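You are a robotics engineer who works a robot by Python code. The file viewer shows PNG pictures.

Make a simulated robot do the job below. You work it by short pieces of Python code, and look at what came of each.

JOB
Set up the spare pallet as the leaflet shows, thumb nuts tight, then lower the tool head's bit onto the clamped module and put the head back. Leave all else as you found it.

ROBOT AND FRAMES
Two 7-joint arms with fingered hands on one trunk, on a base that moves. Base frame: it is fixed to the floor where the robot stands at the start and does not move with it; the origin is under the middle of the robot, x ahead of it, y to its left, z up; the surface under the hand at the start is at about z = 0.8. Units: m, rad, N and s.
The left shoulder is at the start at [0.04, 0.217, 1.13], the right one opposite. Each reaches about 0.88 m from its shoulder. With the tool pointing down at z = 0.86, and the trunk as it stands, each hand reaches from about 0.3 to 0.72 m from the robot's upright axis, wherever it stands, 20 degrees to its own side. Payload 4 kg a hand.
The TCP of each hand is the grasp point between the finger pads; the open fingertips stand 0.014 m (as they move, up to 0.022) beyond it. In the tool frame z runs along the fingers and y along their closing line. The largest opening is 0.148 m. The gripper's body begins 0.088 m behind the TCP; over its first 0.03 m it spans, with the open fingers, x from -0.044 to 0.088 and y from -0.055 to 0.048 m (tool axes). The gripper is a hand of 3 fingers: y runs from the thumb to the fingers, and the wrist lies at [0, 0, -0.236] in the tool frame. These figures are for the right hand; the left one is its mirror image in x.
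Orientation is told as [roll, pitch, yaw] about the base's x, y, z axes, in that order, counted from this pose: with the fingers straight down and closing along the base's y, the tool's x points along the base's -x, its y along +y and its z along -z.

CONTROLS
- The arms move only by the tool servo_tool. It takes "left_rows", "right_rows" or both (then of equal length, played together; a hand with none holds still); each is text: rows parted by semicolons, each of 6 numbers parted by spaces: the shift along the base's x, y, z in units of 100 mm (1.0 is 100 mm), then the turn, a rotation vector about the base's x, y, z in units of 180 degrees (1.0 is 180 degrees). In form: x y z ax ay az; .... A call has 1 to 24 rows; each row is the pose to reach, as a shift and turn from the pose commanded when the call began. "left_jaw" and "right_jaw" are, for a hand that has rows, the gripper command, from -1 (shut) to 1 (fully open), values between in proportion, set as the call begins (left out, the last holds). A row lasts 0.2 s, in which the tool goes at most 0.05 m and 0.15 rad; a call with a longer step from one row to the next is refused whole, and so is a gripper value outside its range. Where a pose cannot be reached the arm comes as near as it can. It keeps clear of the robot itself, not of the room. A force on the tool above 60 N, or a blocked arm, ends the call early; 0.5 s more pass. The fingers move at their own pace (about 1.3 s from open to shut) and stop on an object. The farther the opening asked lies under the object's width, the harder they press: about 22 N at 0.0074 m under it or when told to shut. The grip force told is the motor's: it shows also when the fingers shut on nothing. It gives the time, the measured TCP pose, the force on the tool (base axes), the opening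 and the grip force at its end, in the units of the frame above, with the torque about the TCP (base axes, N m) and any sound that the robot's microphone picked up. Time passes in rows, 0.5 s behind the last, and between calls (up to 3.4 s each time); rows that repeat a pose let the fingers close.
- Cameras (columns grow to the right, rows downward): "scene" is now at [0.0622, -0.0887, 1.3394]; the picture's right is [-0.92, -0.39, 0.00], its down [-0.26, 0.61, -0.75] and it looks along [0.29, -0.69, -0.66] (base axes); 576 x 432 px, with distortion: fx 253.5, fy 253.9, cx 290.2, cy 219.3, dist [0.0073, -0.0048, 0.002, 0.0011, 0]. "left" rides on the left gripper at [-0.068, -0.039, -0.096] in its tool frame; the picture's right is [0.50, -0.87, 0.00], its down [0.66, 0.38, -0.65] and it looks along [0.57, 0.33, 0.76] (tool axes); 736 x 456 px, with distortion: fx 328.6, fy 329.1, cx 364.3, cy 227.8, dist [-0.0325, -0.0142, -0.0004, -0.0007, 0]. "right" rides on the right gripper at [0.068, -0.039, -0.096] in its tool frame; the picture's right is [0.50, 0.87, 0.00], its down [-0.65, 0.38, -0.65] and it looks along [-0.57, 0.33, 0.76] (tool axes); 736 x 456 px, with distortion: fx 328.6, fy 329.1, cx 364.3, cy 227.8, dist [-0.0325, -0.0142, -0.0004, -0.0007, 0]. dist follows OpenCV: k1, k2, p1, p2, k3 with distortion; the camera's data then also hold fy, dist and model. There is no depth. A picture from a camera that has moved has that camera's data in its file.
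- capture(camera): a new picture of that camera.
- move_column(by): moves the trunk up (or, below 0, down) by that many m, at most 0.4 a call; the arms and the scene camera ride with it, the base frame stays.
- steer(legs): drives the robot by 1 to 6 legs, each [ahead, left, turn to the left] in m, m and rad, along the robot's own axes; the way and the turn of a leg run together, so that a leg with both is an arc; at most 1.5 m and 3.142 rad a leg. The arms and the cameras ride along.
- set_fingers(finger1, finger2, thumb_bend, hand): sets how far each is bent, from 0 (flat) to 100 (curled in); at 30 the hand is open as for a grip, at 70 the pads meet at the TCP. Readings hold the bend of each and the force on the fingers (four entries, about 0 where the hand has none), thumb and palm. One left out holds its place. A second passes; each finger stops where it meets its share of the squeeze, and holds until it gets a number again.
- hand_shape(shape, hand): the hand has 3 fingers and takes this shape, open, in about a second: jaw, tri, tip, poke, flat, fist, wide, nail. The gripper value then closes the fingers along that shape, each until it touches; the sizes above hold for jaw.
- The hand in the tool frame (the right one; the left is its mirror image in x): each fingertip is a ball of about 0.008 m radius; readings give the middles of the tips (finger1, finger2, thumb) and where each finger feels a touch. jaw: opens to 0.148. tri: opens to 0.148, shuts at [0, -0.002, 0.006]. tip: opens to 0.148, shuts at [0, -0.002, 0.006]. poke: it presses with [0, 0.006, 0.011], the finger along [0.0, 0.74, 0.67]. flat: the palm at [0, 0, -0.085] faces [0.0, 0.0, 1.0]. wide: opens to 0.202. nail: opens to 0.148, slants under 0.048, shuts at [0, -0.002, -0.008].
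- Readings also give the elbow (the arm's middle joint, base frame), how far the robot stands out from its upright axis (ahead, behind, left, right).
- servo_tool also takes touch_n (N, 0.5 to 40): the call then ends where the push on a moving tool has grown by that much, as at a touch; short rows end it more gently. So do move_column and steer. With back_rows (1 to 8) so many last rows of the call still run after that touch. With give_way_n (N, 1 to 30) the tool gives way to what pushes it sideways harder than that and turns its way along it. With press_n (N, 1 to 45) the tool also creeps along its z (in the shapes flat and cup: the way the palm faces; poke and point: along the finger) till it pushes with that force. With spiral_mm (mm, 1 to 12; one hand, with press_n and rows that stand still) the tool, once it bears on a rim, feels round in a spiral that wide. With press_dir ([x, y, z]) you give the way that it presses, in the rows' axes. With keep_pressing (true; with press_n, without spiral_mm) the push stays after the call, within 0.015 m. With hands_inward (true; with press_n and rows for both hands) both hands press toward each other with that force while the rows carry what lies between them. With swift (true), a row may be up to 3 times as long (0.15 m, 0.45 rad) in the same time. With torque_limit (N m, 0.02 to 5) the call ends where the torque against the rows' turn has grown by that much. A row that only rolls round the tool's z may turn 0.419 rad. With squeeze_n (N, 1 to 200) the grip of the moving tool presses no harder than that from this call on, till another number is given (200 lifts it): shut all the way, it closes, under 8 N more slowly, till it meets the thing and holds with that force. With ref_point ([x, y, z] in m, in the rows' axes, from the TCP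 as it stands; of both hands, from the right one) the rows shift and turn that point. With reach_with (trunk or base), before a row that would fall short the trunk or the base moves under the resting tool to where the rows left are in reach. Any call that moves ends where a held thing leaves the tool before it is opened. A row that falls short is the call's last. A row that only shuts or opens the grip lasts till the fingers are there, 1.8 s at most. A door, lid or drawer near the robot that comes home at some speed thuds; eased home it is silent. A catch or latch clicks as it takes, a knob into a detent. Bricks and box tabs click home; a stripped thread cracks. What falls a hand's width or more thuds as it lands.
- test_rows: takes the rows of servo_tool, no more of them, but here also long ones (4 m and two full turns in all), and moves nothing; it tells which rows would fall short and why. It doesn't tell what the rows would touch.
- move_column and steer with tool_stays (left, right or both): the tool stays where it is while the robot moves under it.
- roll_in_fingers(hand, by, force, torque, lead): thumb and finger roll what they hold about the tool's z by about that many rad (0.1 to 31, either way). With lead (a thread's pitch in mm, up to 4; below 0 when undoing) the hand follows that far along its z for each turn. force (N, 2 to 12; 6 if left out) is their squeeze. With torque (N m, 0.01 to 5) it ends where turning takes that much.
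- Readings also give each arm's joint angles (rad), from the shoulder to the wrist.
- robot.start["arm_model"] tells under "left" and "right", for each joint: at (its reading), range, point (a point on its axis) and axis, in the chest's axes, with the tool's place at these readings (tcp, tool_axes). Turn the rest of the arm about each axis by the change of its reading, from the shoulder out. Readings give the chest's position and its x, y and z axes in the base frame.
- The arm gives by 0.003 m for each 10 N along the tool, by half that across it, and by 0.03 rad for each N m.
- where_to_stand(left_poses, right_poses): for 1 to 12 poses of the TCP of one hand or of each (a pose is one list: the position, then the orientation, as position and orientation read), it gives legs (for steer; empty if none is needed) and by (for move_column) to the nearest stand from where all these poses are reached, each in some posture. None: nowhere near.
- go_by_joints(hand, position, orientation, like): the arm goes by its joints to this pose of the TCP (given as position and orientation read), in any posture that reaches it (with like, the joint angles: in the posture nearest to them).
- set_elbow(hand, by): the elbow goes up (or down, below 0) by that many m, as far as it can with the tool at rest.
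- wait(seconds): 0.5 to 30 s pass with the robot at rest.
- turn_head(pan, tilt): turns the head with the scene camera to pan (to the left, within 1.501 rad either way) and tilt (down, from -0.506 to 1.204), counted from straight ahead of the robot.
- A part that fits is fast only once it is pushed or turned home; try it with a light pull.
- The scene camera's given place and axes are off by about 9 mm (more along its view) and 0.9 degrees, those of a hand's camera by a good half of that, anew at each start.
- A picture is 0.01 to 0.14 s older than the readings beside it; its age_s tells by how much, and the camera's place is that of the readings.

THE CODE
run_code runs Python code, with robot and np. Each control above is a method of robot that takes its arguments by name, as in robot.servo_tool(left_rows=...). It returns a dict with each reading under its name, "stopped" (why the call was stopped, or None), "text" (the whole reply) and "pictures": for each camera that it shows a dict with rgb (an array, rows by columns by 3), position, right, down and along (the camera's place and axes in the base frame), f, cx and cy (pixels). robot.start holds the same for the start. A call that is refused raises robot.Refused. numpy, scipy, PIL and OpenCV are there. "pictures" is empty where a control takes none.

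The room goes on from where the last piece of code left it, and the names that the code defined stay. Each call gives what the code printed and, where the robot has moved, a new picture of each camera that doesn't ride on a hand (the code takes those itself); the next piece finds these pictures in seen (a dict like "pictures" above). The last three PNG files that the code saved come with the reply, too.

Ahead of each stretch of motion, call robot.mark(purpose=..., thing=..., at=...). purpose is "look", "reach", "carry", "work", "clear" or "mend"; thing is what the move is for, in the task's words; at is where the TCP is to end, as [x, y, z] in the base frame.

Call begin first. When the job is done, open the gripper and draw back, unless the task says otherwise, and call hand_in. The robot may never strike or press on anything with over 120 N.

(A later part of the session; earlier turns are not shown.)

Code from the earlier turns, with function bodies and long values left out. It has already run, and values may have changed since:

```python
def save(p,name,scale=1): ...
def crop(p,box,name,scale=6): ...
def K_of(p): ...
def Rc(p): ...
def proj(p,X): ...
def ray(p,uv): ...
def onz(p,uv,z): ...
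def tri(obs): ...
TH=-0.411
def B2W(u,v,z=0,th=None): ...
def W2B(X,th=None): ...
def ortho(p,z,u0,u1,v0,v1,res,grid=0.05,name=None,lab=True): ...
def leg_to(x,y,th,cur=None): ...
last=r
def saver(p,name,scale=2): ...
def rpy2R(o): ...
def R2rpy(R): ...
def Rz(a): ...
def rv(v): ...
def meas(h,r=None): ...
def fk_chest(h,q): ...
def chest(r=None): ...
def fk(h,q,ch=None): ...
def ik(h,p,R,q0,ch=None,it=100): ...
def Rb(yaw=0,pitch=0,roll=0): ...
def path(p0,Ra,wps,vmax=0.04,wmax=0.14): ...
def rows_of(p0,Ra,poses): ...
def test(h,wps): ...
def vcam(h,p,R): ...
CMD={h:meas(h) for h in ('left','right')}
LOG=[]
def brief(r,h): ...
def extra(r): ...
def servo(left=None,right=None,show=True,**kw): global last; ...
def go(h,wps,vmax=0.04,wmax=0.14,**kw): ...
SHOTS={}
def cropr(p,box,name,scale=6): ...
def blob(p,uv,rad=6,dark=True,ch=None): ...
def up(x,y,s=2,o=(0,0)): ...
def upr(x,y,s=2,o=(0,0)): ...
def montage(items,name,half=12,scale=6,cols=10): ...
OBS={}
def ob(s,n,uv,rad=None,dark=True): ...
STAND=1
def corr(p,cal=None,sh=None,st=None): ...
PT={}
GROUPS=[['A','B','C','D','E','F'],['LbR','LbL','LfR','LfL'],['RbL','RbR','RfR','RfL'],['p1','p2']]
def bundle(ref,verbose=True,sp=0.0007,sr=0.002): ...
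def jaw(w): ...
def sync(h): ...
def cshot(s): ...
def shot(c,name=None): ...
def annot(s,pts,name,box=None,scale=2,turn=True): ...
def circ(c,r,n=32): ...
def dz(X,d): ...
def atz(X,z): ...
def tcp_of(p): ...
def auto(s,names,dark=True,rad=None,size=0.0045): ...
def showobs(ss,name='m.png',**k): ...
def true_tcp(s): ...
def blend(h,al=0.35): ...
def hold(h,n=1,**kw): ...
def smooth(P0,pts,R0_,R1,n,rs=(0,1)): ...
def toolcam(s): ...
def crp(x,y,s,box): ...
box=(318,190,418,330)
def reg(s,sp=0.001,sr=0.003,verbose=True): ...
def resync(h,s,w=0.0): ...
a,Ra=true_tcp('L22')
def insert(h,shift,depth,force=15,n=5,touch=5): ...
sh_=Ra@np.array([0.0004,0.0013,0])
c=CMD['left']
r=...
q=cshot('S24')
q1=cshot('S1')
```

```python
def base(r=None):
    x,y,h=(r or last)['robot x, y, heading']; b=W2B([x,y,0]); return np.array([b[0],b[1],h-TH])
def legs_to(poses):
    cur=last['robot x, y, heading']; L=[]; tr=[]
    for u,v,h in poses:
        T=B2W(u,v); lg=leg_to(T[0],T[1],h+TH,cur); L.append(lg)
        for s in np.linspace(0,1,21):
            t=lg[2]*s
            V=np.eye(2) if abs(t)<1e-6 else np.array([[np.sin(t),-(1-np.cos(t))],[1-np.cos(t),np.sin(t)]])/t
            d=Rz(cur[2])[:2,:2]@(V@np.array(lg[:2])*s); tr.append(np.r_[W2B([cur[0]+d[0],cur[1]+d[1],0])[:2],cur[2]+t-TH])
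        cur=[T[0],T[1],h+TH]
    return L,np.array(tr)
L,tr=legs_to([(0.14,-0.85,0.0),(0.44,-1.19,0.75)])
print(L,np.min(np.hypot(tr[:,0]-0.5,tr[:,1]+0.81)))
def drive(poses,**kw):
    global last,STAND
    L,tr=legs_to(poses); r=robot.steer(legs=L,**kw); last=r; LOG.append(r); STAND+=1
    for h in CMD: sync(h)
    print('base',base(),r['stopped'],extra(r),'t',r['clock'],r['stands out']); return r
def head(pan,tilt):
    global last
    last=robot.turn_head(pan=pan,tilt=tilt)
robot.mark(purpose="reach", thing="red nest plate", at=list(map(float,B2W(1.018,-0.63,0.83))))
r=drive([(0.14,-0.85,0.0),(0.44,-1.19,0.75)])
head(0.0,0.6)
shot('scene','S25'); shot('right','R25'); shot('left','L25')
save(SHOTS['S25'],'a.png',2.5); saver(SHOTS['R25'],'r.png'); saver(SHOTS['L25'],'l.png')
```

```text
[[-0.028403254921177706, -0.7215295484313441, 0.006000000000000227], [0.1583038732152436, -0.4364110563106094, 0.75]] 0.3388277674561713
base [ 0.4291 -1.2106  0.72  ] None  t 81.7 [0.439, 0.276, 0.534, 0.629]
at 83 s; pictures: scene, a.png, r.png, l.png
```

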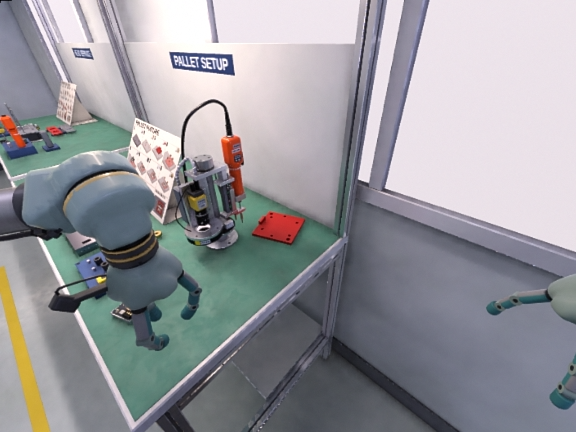

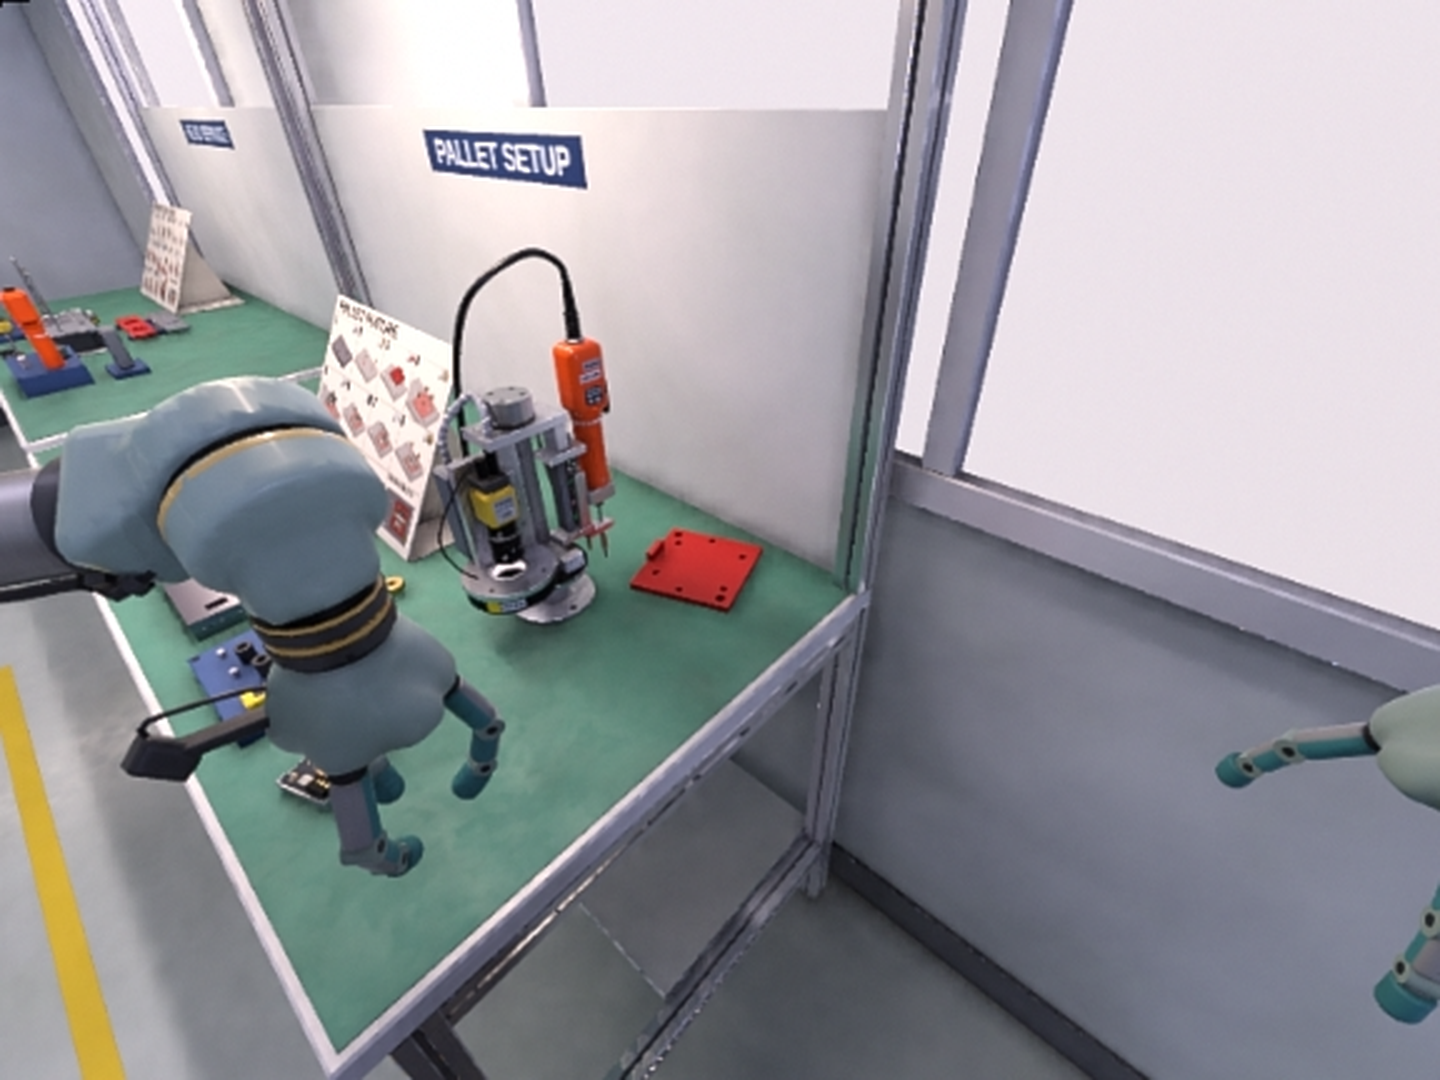

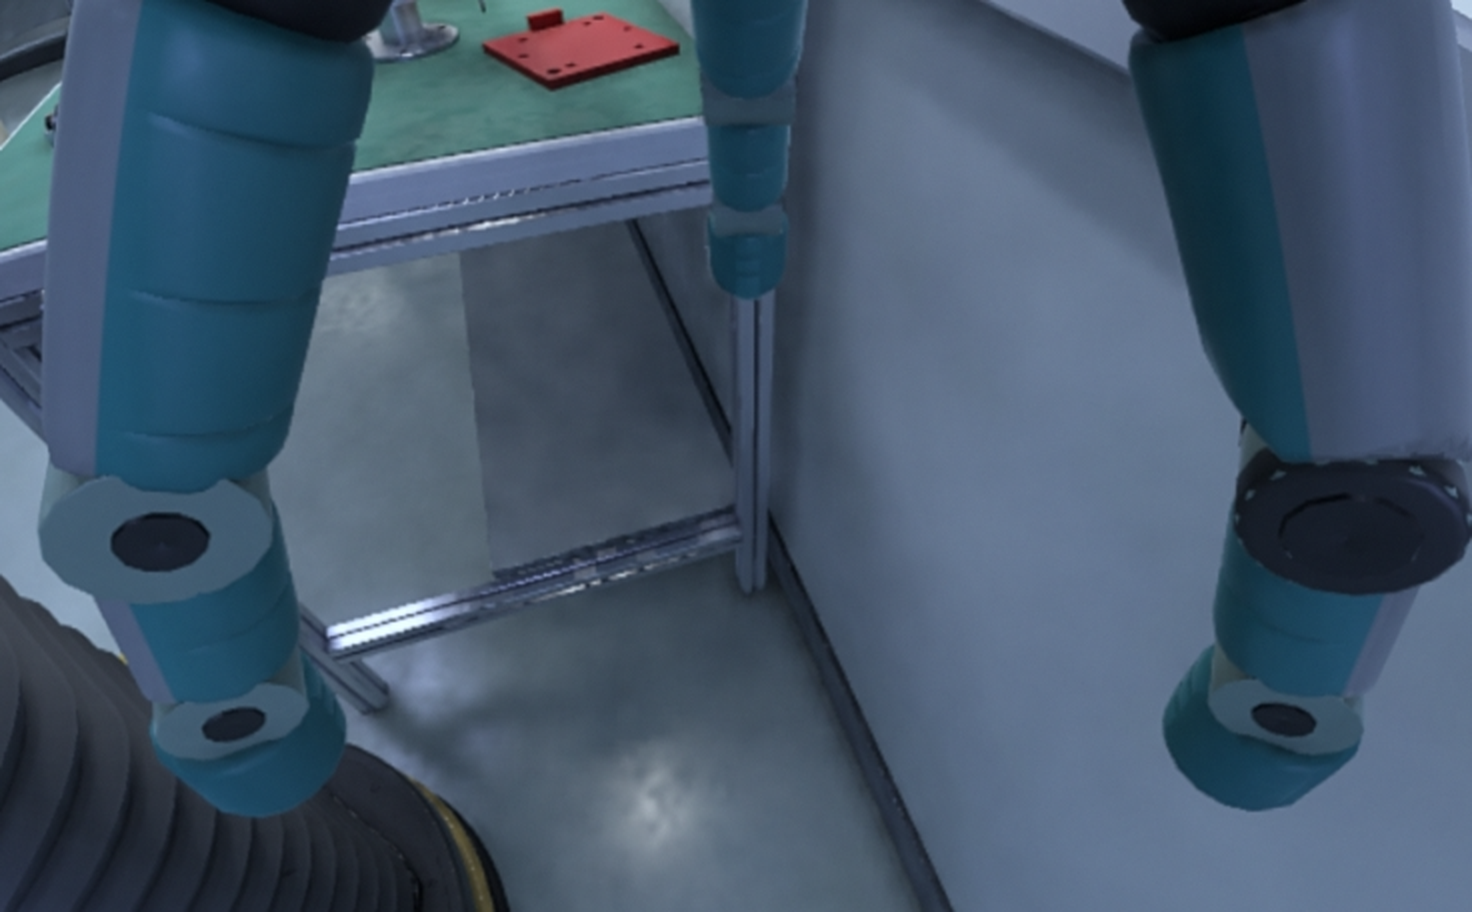

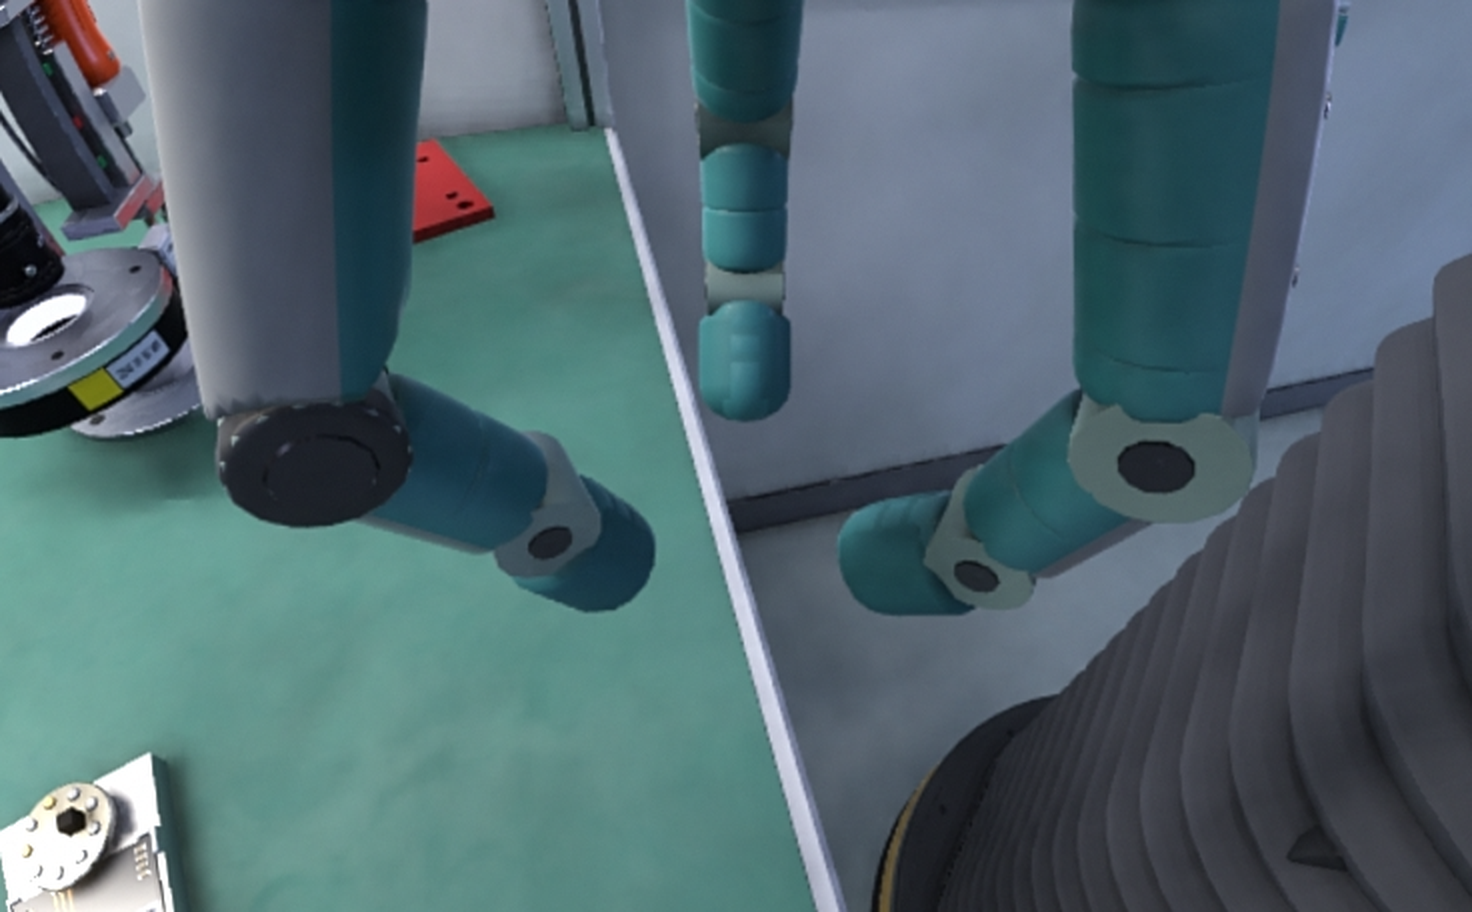

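```python
crop(SHOTS['S25'],(165,90,315,260),'a.png',7)
cropr(SHOTS['R25'],(170,0,360,60),'b.png',7)
a=ortho(cshot('S25'),0.808,0.75,1.2,-0.9,-0.4,0.0004,0.05,'c.png')
```

```text
at 83 s; pictures: a.png, b.png, c.png
```

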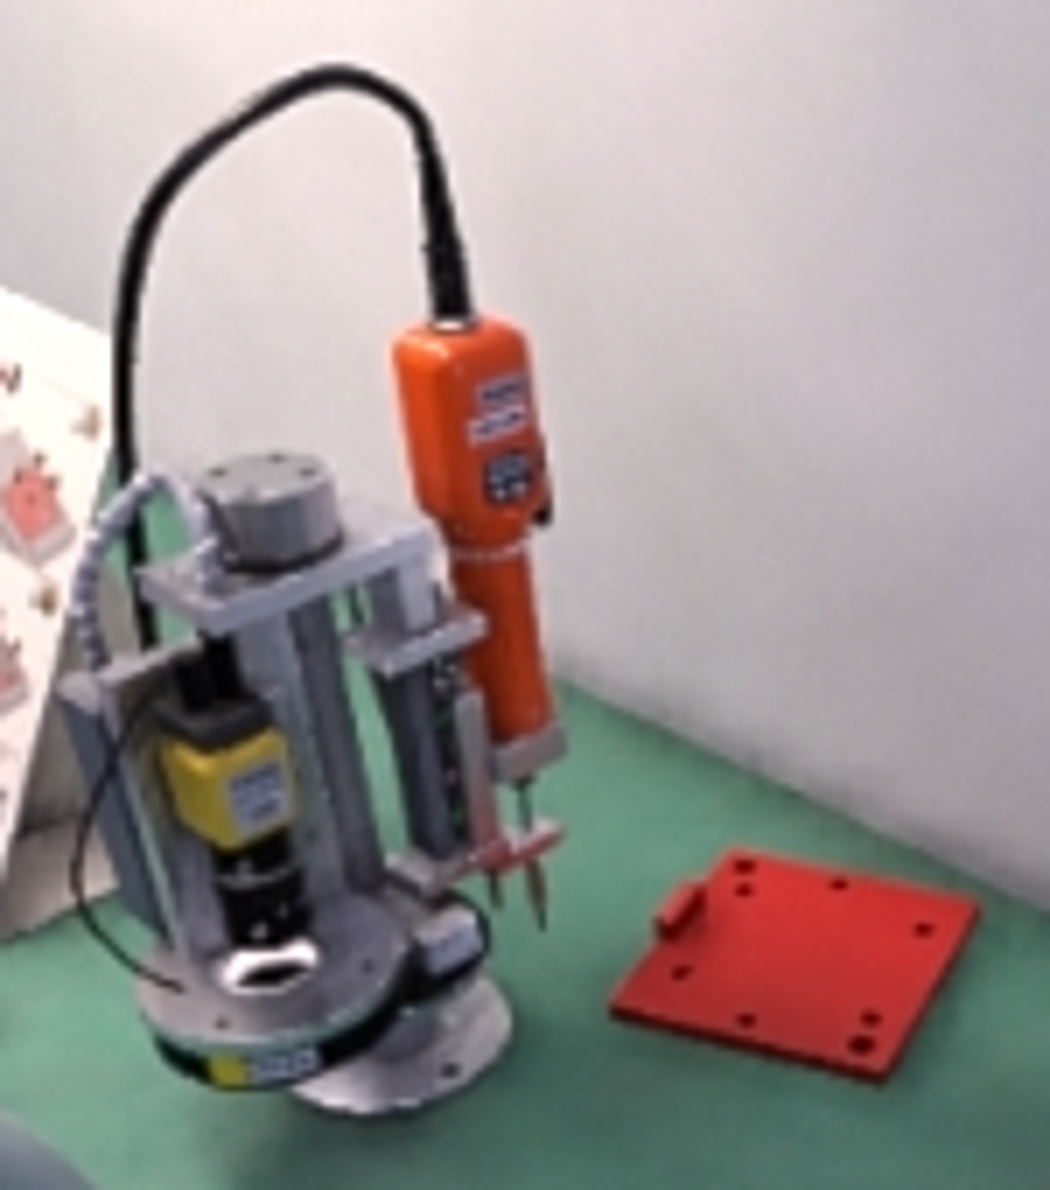

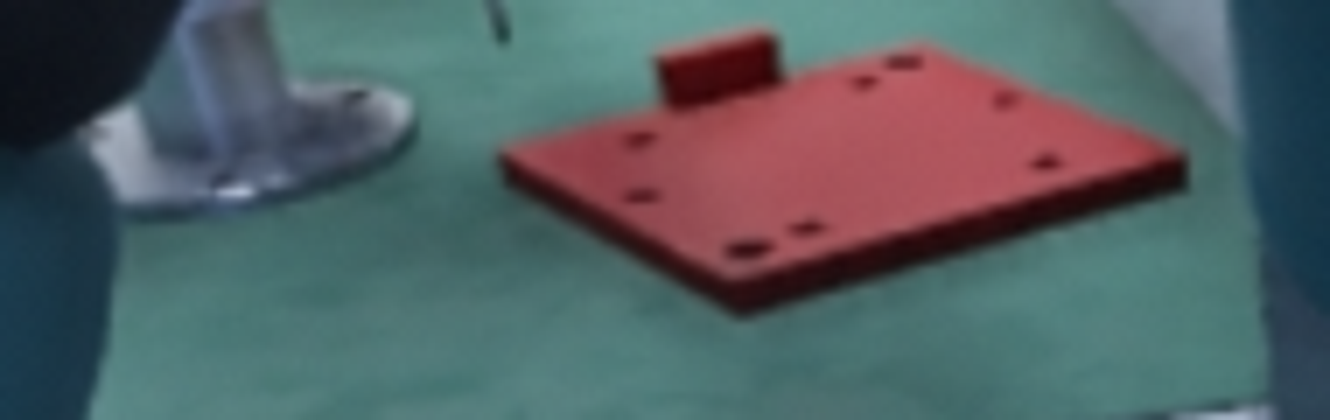

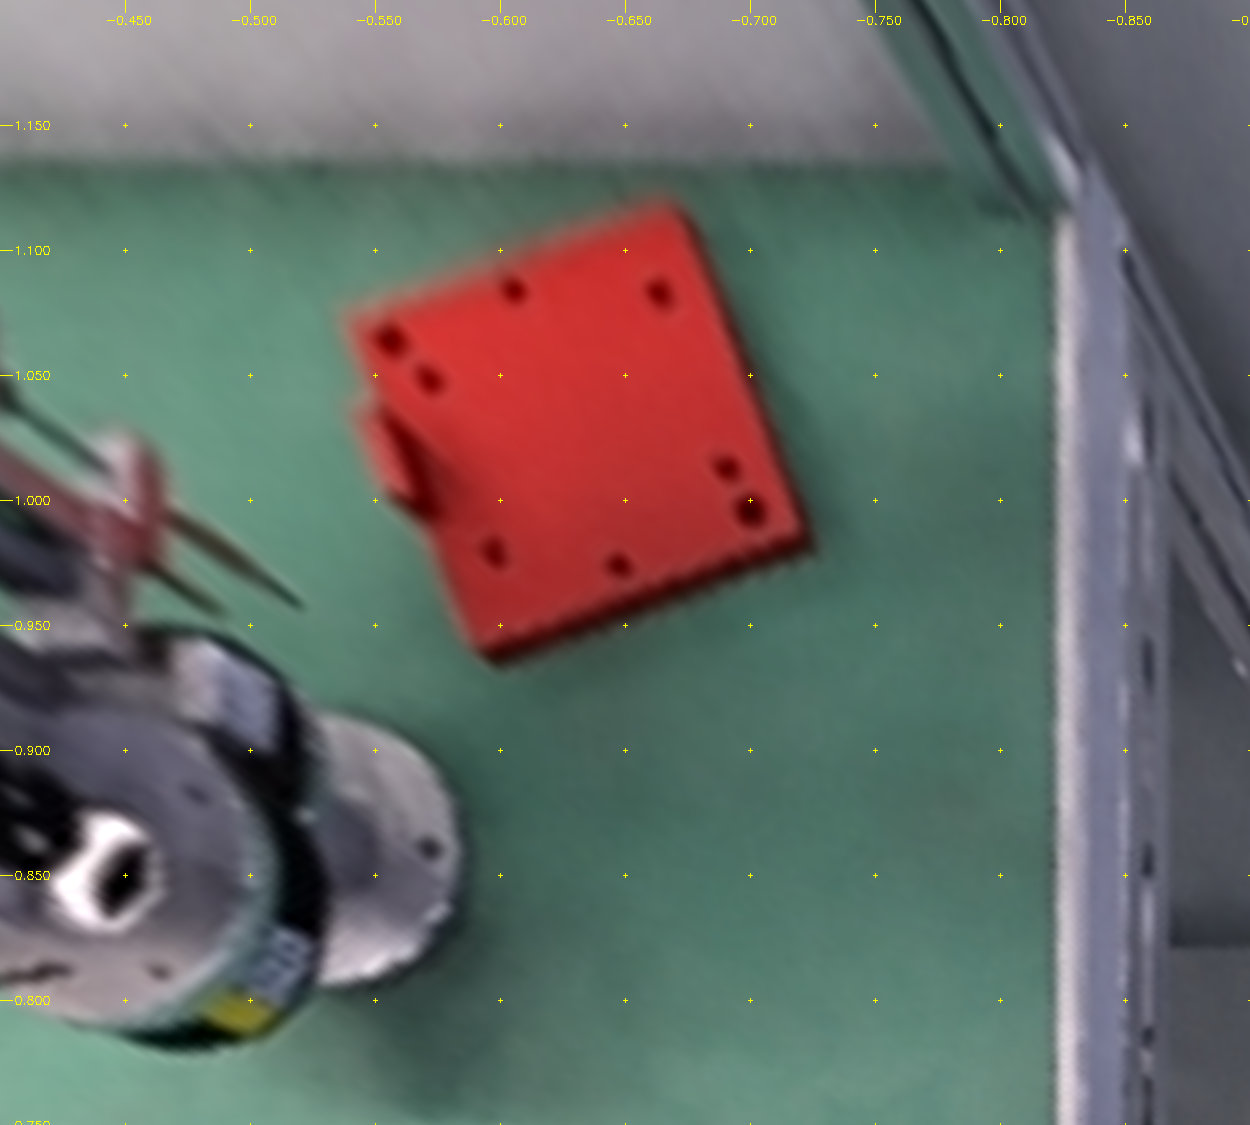

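```python
o=(165,90)
def T2(lst):
    X,e=tri([(cshot(s),uv) for s,uv in lst]); return X,e
for n,lst in dict(
 bit=[('S25',up(544,930,7,o)),('R25',crp(503,42,7,(170,0)))],
 c_near=[('S25',up(884,1072,7,o)),('R25',crp(742,283,7,(170,0))),('L25',upr(493,208))],
 c_left=[('S25',up(611,1005,7,o)),('R25',crp(500,155,7,(170,0)))],
 c_far=[('S25',up(728,848,7,o)),('R25',crp(924,42,7,(170,0)))],
 c_right=[('S25',up(981,898,7,o)),('R25',crp(1187,155,7,(170,0))),('L25',upr(435,140))],
 pinhole=[('S25',up(860,1044,7,o)),('R25',crp(748,248,7,(170,0))),('L25',upr(464,205))],
 tabtop=[('S25',up(657,915,7,o)),('R25',crp(660,62,7,(170,0)))],
 standscrew=[('S25',up(449,1069,7,o)),('R25',crp(351,97,7,(170,0)))],
 orangetop=[('S25',up(455,322,7,o)),('S6',(334.5,99)),('S0',(220.5,75.5))],
 flange=[('S25',up(262,472,7,o)),('S6',up(372,530,7,(290,50)))],
 ).items():
    X,e=T2(lst); print(n,W2B(X),e)
print('plate edge',[W2B(onz(cshot('R25'),crp(742,y,7,(170,0)),z)) for y,z in ((283,0.81),(317,0.80))])
b=base(); 
def relp(a,l,z,b=None):
    b=base() if b is None else b
    return B2W(b[0]+a*np.cos(b[2])-l*np.sin(b[2]),b[1]+a*np.sin(b[2])+l*np.cos(b[2]),z)
print(test('right',[(relp(0.5,-0.3,0.92),Rb(b[2]+0.3)),(relp(0.46,-0.03,0.9),Rb(b[2]+0.5))]))
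```

```text
bit [ 0.9441 -0.5399  0.8241] [array([-0.1,  0.2]), array([-0.2,  0.3])]
c_near [ 0.9866 -0.7219  0.8088] [array([-0.1,  0.2]), array([-0.2,  0.2]), array([0.1, 0.2])]
c_left [ 0.9364 -0.5949  0.8102] [array([-0.1,  0.4]), array([-0.3,  0.7])]
c_far [ 1.0671 -0.5411  0.8107] [array([-0. ,  0.1]), array([-0.1,  0.2])]
c_right [ 1.1155 -0.6736  0.8113] [array([-0.2,  0.6]), array([-0.5,  1. ]), array([0.2, 0.1])]
pinhole [ 0.9917 -0.7021  0.8109] [array([-0.2,  0.2]), array([-0.4,  0.6]), array([-0.3, -0.2])]
tabtop [ 0.9869 -0.5731  0.8233] [array([-0.2,  0.7]), array([-0.5,  1.1])]
standscrew [ 0.8845 -0.5495  0.8038] [array([ 2. , -5.4]), array([ 4.7, -8. ])]
orangetop [ 0.9442 -0.5389  1.1163] [array([0. , 0.4]), array([-0.7,  0.4]), array([ 0.3, -0.7])]
flange [ 0.8584 -0.524   1.0781] [array([-0. ,  0.2]), array([-0. , -0.2])]
plate edge [array([ 0.9859, -0.7265,  0.81  ]), array([ 0.9847, -0.7201,  0.8   ])]
right hand would fall short: row 2 (row 2: joint 1, 2 at its end (1 is at the shoulder); short by 0.139 m and 0.105 rad; another posture of the arm reaches the last pose; with reach_with the robot looks for a place from which the rows are in reach)
right fingertips at the last pose, as now bent (base frame): [[0.278, -1.193, 0.895], [0.376, -1.09, 0.895], [0.416, -1.227, 0.895]]
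at 83 s; pictures: scene
```

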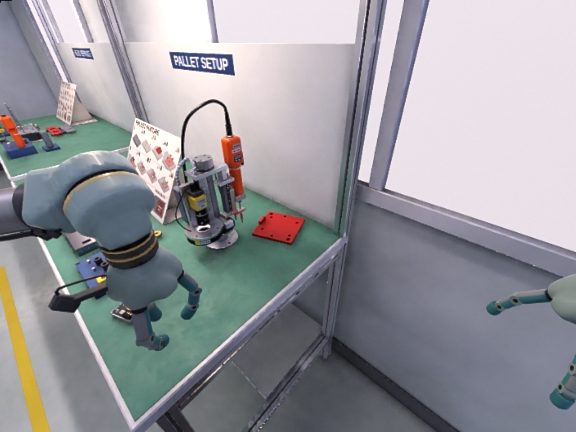

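```python
q0=np.array(last['right_joint angles']); b=base()
def simj(h,q0,q1,ch=None):
    for s in np.linspace(0,1,9):
        p,R,pts,ax=fk(h,q0*(1-s)+q1*s,ch); print(np.round(W2B(p),3),'z-axis',np.round(W2B(R[:,2]),2),'elbow',np.round(W2B(pts[3]),3))
pg=relp(0.42,-0.33,0.97); Rg=Rb(b[2]+0.0)
q1,e=ik('right',pg,Rg,[1.7,1.15,-1.5,2.1,-2.1,2.0,2.0]); print(q1,e)
simj('right',q0,q1)
def chest_at(u,v,h,z=1.1227):
    return B2W(u+0.004*np.cos(h),v+0.004*np.sin(h),z),Rz(h+TH)
for st in [(0.50,-1.15,1.48),(0.52,-1.15,1.35),(0.55,-1.15,1.3)]:
    ch=chest_at(*st)
    for z in (0.81,0.9):
        q,e=ik('right',B2W(1.024,-0.617,z),Rb(np.radians(20.5)),[1.7,0.6,-1.6,1.0,-2.1,1.8,2.5],ch); p,R,pts,ax=fk('right',q,ch)
        print(st,z,np.round(q,2),round(e,4),'elbow',np.round(W2B(pts[3]),3),'j5',np.round(W2B(pts[4]),3))
```

```text
[ 1.7828  1.104  -1.5731  1.9975 -2.1223  2.1014  1.7542] 0.00011436755021880511
[ 0.966 -1.291  0.926] z-axis [ 0.  0. -1.] elbow [ 0.88  -1.539  1.259]
[ 0.972 -1.325  0.927] z-axis [-0.01  0.04 -1.  ] elbow [ 0.86  -1.58   1.233]
[ 0.97  -1.337  0.917] z-axis [-0.04  0.1  -0.99] elbow [ 0.85  -1.604  1.194]
[ 0.963 -1.327  0.904] z-axis [-0.09  0.15 -0.98] elbow [ 0.852 -1.609  1.153]
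[ 0.957 -1.301  0.895] z-axis [-0.13  0.19 -0.97] elbow [ 0.867 -1.597  1.119]
[ 0.953 -1.266  0.896] z-axis [-0.16  0.19 -0.97] elbow [ 0.889 -1.569  1.1  ]
[ 0.952 -1.23   0.909] z-axis [-0.16  0.16 -0.97] elbow [ 0.914 -1.533  1.1  ]
[ 0.954 -1.2    0.934] z-axis [-0.11  0.09 -0.99] elbow [ 0.935 -1.494  1.123]
[ 0.962 -1.182  0.97 ] z-axis [-0. -0. -1.] elbow [ 0.947 -1.458  1.165]
(0.5, -1.15, 1.48) 0.81 [ 1.45  0.84 -1.65  0.93 -2.04  1.68  2.27] 0.0 elbow [ 0.993 -0.891  1.092] j5 [ 1.023 -0.803  1.078]
(0.5, -1.15, 1.48) 0.9 [ 1.65  0.86 -1.71  0.97 -2.07  1.86  2.21] 0.0002 elbow [ 0.998 -0.895  1.142] j5 [ 1.027 -0.806  1.142]
(0.52, -1.15, 1.35) 0.81 [ 1.46  0.6  -1.65  0.79 -2.05  1.69  2.24] 0.0001 elbow [ 0.985 -0.89   1.089] j5 [ 1.018 -0.803  1.076]
(0.52, -1.15, 1.35) 0.9 [ 1.64  0.63 -1.71  0.84 -2.06  1.86  2.18] 0.0 elbow [ 0.991 -0.894  1.142] j5 [ 1.022 -0.806  1.142]
(0.55, -1.15, 1.3) 0.81 [ 1.46  0.52 -1.65  0.83 -2.06  1.7   2.31] 0.0001 elbow [ 1.005 -0.893  1.088] j5 [ 1.031 -0.803  1.075]
(0.55, -1.15, 1.3) 0.9 [ 1.63  0.54 -1.69  0.87 -2.06  1.86  2.25] 0.0 elbow [ 1.011 -0.896  1.142] j5 [ 1.035 -0.805  1.142]
at 83 s; pictures: none, as the robot has not moved
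```

```python
def joints(h,p,R,like):
    global last
    r=robot.go_by_joints(hand=h,position=list(map(float,p)),orientation=list(map(float,R2rpy(R))),like=list(map(float,like))); last=r; LOG.append(r); sync(h)
    print(brief(r,h),r['stopped'],extra(r),'t',r['clock']); return r
def shape(h,s):
    global last
    r=robot.hand_shape(shape=s,hand=h); last=r; LOG.append(r); print(s,r[h+'_fingertips'],r[h+'_bend'],r[h+'_gripper_width']); return r
pg=relp(0.45,-0.28,0.97); Rg=Rb(b[2]-0.55)
q1,e=ik('right',pg,Rg,[1.75,1.05,-1.5,2.0,-2.1,2.1,2.3]); print(q1,e)
r=joints('right',pg,Rg,q1)
print(W2B(r['right_elbow']),r['stands out'])
```

```text
[ 1.7301  0.9455 -1.5208  1.9249 -2.1411  2.1086  2.3876] 1.7175074422419417e-05
right B=[ 0.9533 -1.1238  0.9695] rpy=[0.001 0.004 0.172] F=[-0.3  0.5 -0.6] M=[-0.   -0.02  0.  ] w=0.1479 g=0.0 ff=[0.1, 0.0, 0.0, 0.0, 0.0, 0.0] q=[ 1.7   0.95 -1.49  1.94 -2.16  2.13  2.39] None  t 88.6
[ 0.9592 -1.4032  1.1611] [0.541, 0.276, 0.536, 0.565]
at 89 s; pictures: scene
```

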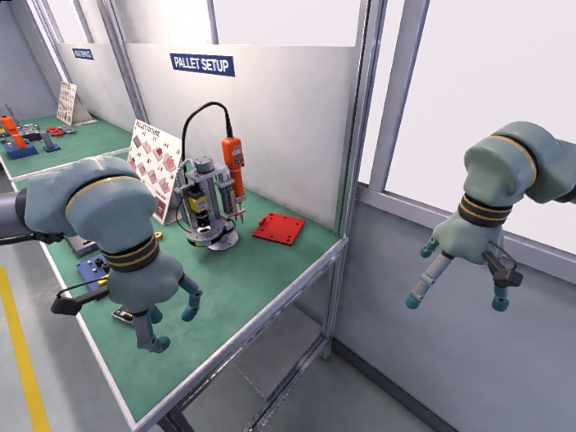

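```python
r=drive([(0.51,-1.16,1.35)])
head(-0.35,0.7)
r=shape('right','wide')
shot('scene','S26'); shot('right','R26')
save(SHOTS['S26'],'a.png',2.5); saver(SHOTS['R26'],'r.png')
print(brief(last,'right'))
```

```text
base [ 0.512  -1.1592  1.329 ] None  t 90.8 [0.54, 0.276, 0.537, 0.566]
wide [[0.0949, 0.055, -0.0113], [-0.095, 0.0545, -0.0116], [-0.0002, -0.1089, -0.0132]] [5.0, 5.0, 0.0] 0.2013
right B=[ 0.8902 -0.7903  0.9709] rpy=[0.    0.003 0.788] F=[ 0.1  0.5 -0.2] M=[-0.    0.01  0.03] w=0.2013 g=0.1 ff=[0.0, 0.1, 0.0, 0.0, 0.0, 0.1] q=[ 1.7   0.95 -1.49  1.94 -2.16  2.13  2.39]
at 93 s; pictures: scene, a.png, r.png
```

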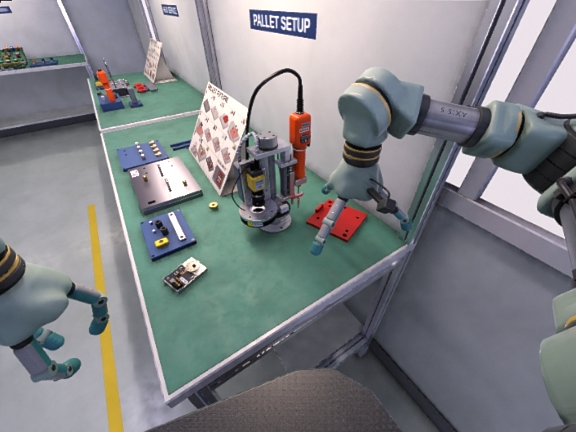

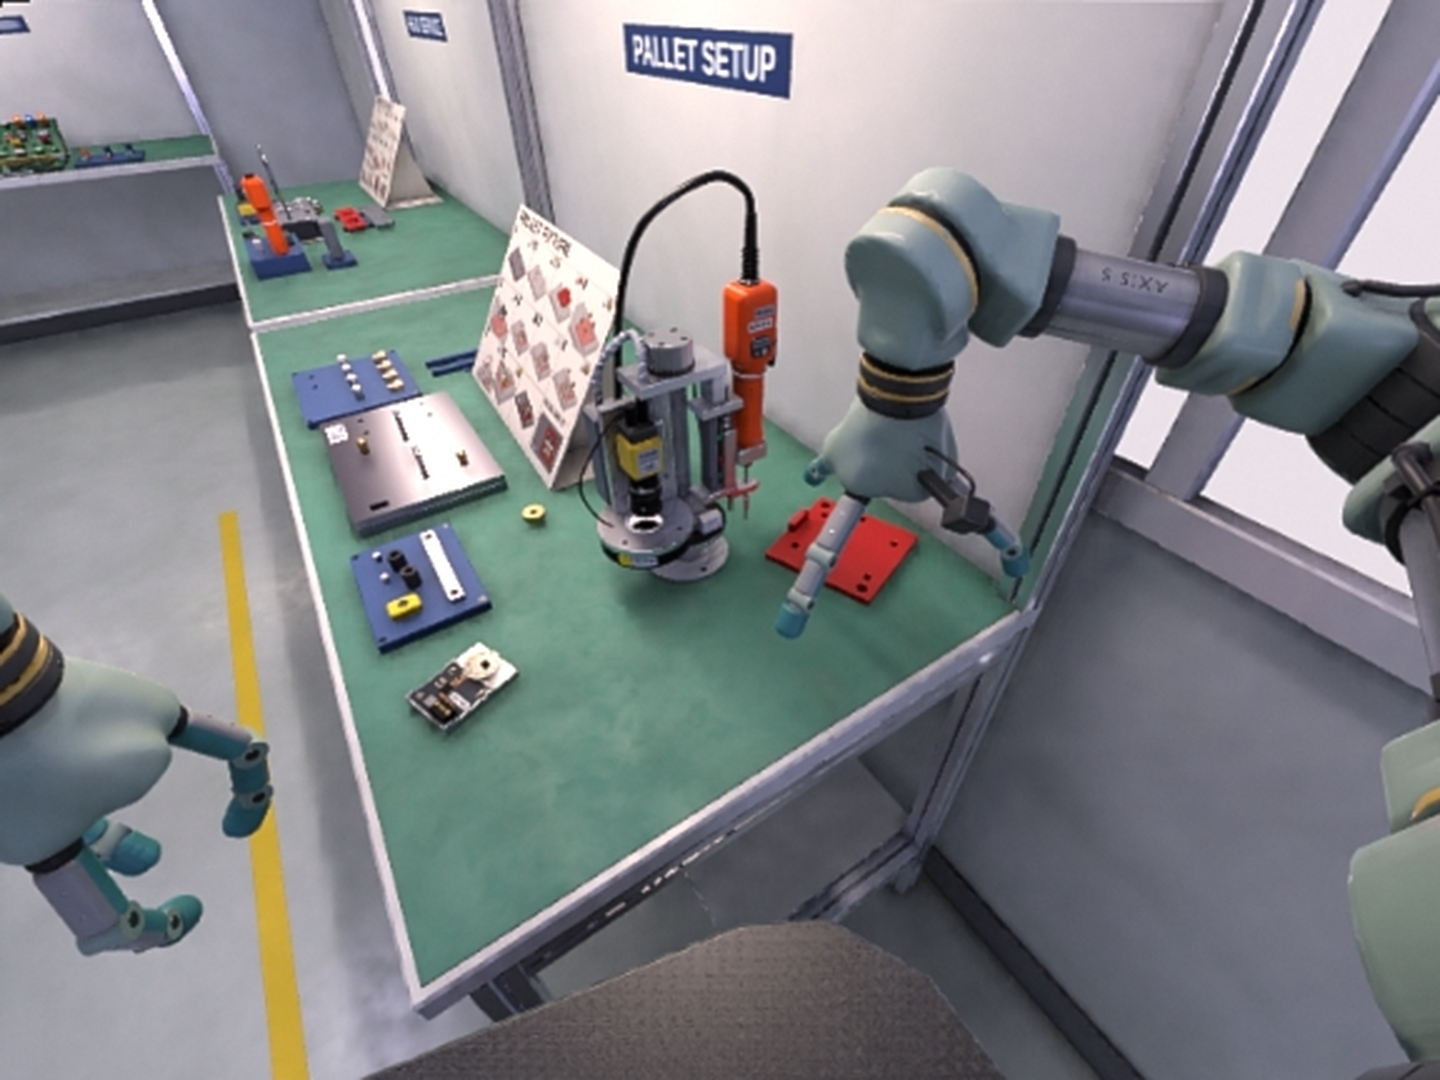

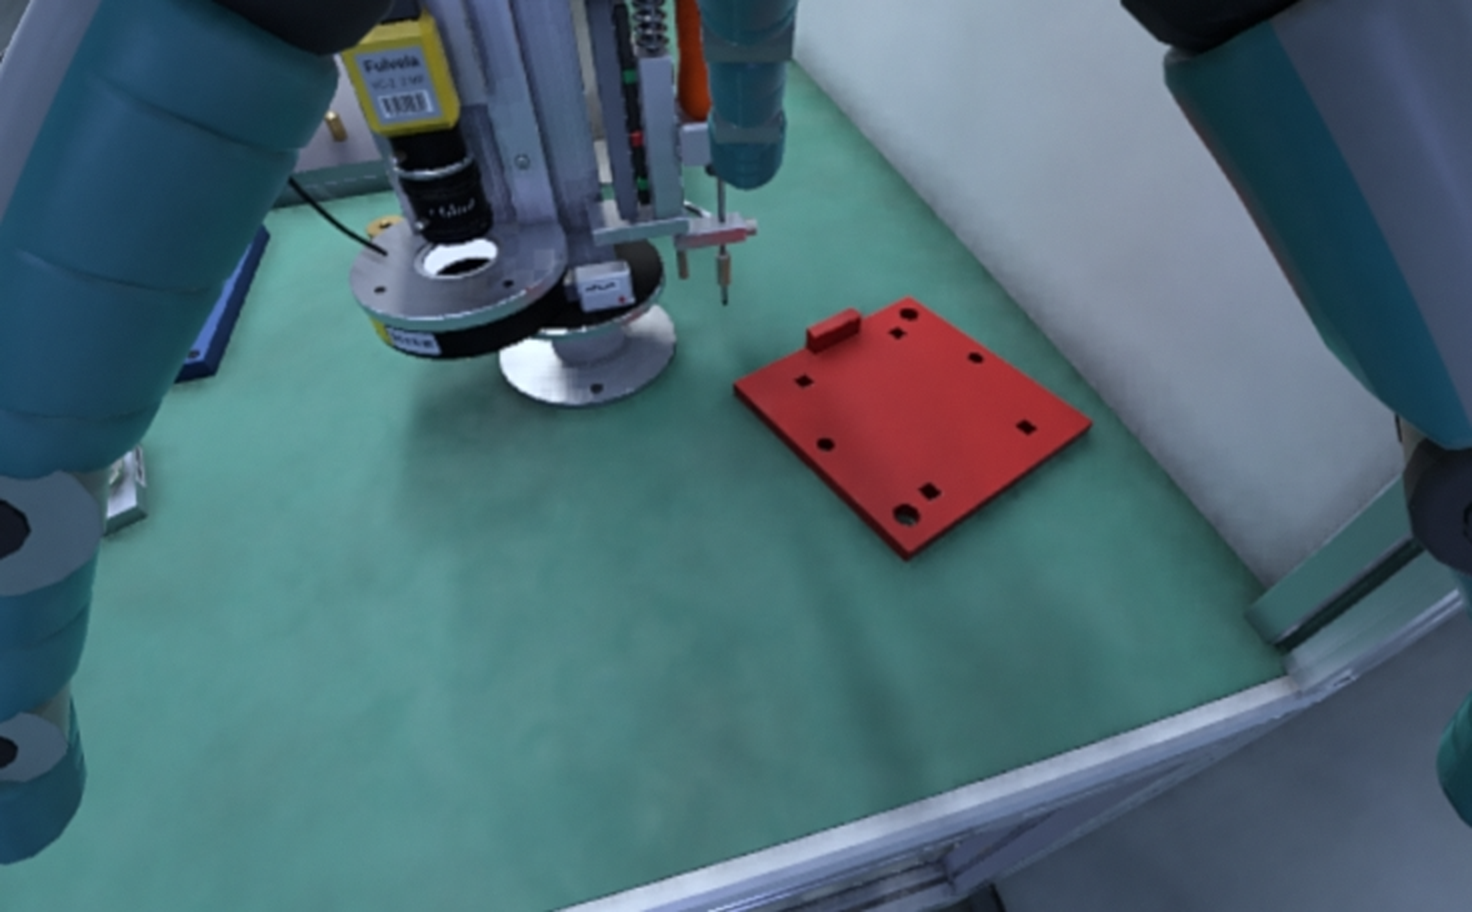

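```python
def obr(s,n,xy,rad,ch=0,dark=True): OBS[(s,n)]=blob(SHOTS[s],upr(*xy),rad,dark,ch)
for n,xy,rad in [('PE',(906,515),10),('PF',(908,314),7),('Ps1',(825,444),7),('Ps2',(975,357),6),('Pbl',(804,381),7),('Pbr',(897,333),6),('Pfl',(930,491),8),('Pfr',(1026,427),8)]: obr('R26',n,xy,rad)
for n,xy in [('PE',(862,588)),('Pfl',(869,578)),('Pfr',(894,544)),('Pbl',(796,547)),('PF',(826,504))]: OBS[('S26',n)]=blob(SHOTS['S26'],up(*xy,2.5),2.8,True,0)
o=(165,90)
for n,xy in [('PE',(860,1044)),('Pfl',(870,1018)),('Pfr',(922,929)),('Pbl',(681,972)),('PF',(743,865)),('Pbr',(743,889)),('Ps1',(745,1019)),('Ps2',(838,883))]: OBS[('S25',n)]=blob(SHOTS['S25'],up(*xy,7,o),2.3,True,0)
for n,xy in [('PE',(748,248)),('Pfl',(805,227)),('Pfr',(1046,161)),('Pbl',(640,139)),('PF',(903,62)),('Pbr',(864,82)),('Ps1',(640,194)),('Ps2',(1005,98))]: OBS[('R25',n)]=blob(SHOTS['R25'],crp(*xy,7,(170,0)),3.5,True,0)
ob('R26','RbR',upr(194,354)); ob('S26','RbR',up(484,602,2.5)); ob('S26','RfR',up(383,639,2.5)); ob('S26','RfL',up(356,558,2.5)); ob('S26','RbL',up(446,528,2.5))
ob('R26','Tk1',upr(597,387)); ob('R26','bit',upr(725,304)); ob('S25','bit',up(544,930,7,o)); ob('R25','bit',crp(503,42,7,(170,0))); ob('S26','bit',up(745,519,2.5)); ob('S25','Tk1',up(449,1069,7,o)); ob('S26','Tk1',up(702,567,2.5))
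GROUPS.append(['PE','PF','Ps1','Ps2','Pbl','Pbr','Pfl','Pfr'])
showobs(['R26','S26','S25','R25'],half=10,scale=7)
sol=bundle(1,sp=0.0009)
cropr(SHOTS['R26'],(350,135,560,295),'a.png',7)
```

```text
scene [  4.9   4.7  17.8 -16.7  -9.7   2.5] +- [1.5 2.6 2.  3.1 2.5 2. ]
left [ 0.7 -2.2  0.5 -4.2 -1.5  2.5] +- [0.6 1.6 1.7 1.5 1.7 1.5]
right [ 2.1  2.8  3.5 -3.2  0.6  5.9] +- [1.4 1.8 2.1 2.5 2.7 2.3]
stands {0: array([ 0.4,  0.8, -1.2]), 2: array([-0.7,  2.9,  0.5]), 3: array([-3.4,  3. ,  1.8])}
L10 [ 1.1 -1.1 -0.3  0.8 -0.1 -0.4] rms 0.10 []
L11 [ 0.3  0.8 -0.9 -1.4 -0.  -0.2] rms 0.38 []
L13 [-0.1 -0.8 -0.1  0.1 -0.4  2.1] rms 0.26 []
L14 [ 0.  -0.   0.4  0.2 -0.1  0.1] rms 0.19 []
L19 [-0.2  0.2 -0.3  0.9  0.5 -0.1] rms 0.20 []
L21 [-0.6 -0.3  1.1 -0.1 -0.3 -1.2] rms 0.12 []
L22 [ 0.2  0.9 -0.2  0.1  0.1  0.5] rms 0.04 []
L6 [-0.  -0.4 -0.1  1.7  0.  -1.5] rms 0.42 [('p1', [-1.0, 0.8])]
L8 [ 0.8  0.   0.7 -0.3 -0.5  1.1] rms 0.09 []
L9 [-1.2  0.7 -0.1  1.1  0.  -0.6] rms 0.18 []
R0 [ 0.1  0.2 -0.   1.4 -0.2 -0.2] rms 0.23 []
R25 [ 0.2  0.   0.  -0.6  1.9 -0.9] rms 0.94 [('PF', [-0.8, -1.5]), ('Ps2', [0.8, -3.4])]
R26 [-0.2  0.1  0.8  0.4 -1.7  0.9] rms 0.39 [('Ps2', [-1.1, 1.1])]
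R6 [-0.1 -0.  -0.8 -0.7  0.2 -0.2] rms 0.15 []
S0 [-0.1 -0.1  0.  -0.3  0.1 -0.2] rms 0.06 []
S1 [-0.  -0.  -0.1  0.2  0.4 -0. ] rms 0.07 []
S25 [-0.2  0.  -0.1  0.1  1.6  0.7] rms 0.40 [('Ps2', [-0.3, 1.7])]
S26 [ 0.1 -0.1 -0.2  0.3  0.2 -0.8] rms 0.29 []
S6 [ 0.  -0.2  0.2 -1.3 -0.1  0.1] rms 0.24 []
S9 [ 0.1  0.1  0.  -0.  -0.5  0.4] rms 0.21 []
A [ 0.6762 -0.0054  0.8278] [0.6 0.5 2.3]
B [ 0.6762 -0.0494  0.8278] [0.5 0.5 2.3]
C [ 0.5842 -0.0052  0.8278] [0.5 0.5 2.3]
D [ 0.5842 -0.0491  0.8278] [0.5 0.5 2.3]
E [ 0.572  -0.1091  0.8277] [0.5 0.5 2.3]
F [ 0.6821 -0.2211  0.8277] [0.6 0.6 2.3]
Hs [0.7838 0.1678 0.8034] [0.9 0.8 2.4]
LbL [0.6829 0.2659 0.814 ] [1.  0.8 2.4]
LbR [0.6823 0.0696 0.8141] [0.7 0.7 2.4]
LfL [0.5161 0.2659 0.8139] [0.7 0.7 2.4]
LfR [0.5162 0.07   0.8142] [0.5 0.6 2.3]
PE [ 0.9901 -0.7     0.8085] [2.6 2.3 2.8]
PF [ 1.0572 -0.5562  0.8087] [2.7 2.6 2.8]
Pbl [ 0.973  -0.5979  0.8085] [2.4 2.3 2.8]
Pbr [ 1.0423 -0.5719  0.8086] [2.6 2.6 2.8]
Pfl [ 1.0072 -0.6901  0.8085] [2.6 2.3 2.8]
Pfr [ 1.0765 -0.6642  0.8085] [2.9 2.5 2.8]
Ps1 [ 0.9684 -0.6471  0.8085] [2.4 2.3 2.8]
Ps2 [ 1.0803 -0.6042  0.8086] [3.  2.7 2.8]
RbL [ 0.6215 -0.3254  0.8145] [0.8 0.9 2.4]
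RbR [ 0.6212 -0.481   0.8145] [1.  1.1 2.4]
RfL [ 0.5158 -0.325   0.8146] [0.8 0.8 2.4]
RfR [ 0.5153 -0.4805  0.8146] [1.  1.1 2.4]
Tk1 [ 0.8579 -0.5666  0.8048] [1.9 2.2 2.9]
bit [ 0.9433 -0.5326  0.8206] [2.3 2.5 2.9]
h1 [0.5394 0.1917 0.8126] [0.6 0.7 2.4]
p1 [0.5395 0.1917 0.8341] [0.6 0.7 2.3]
p2 [0.5394 0.238  0.8343] [0.7 0.7 2.3]
s1 [ 0.6284 -0.1072  0.8786] [0.6 0.6 2.3]
s2 [ 0.6293 -0.2227  0.8779] [0.6 0.6 2.3]
at 93 s; pictures: m.png, a.png
```

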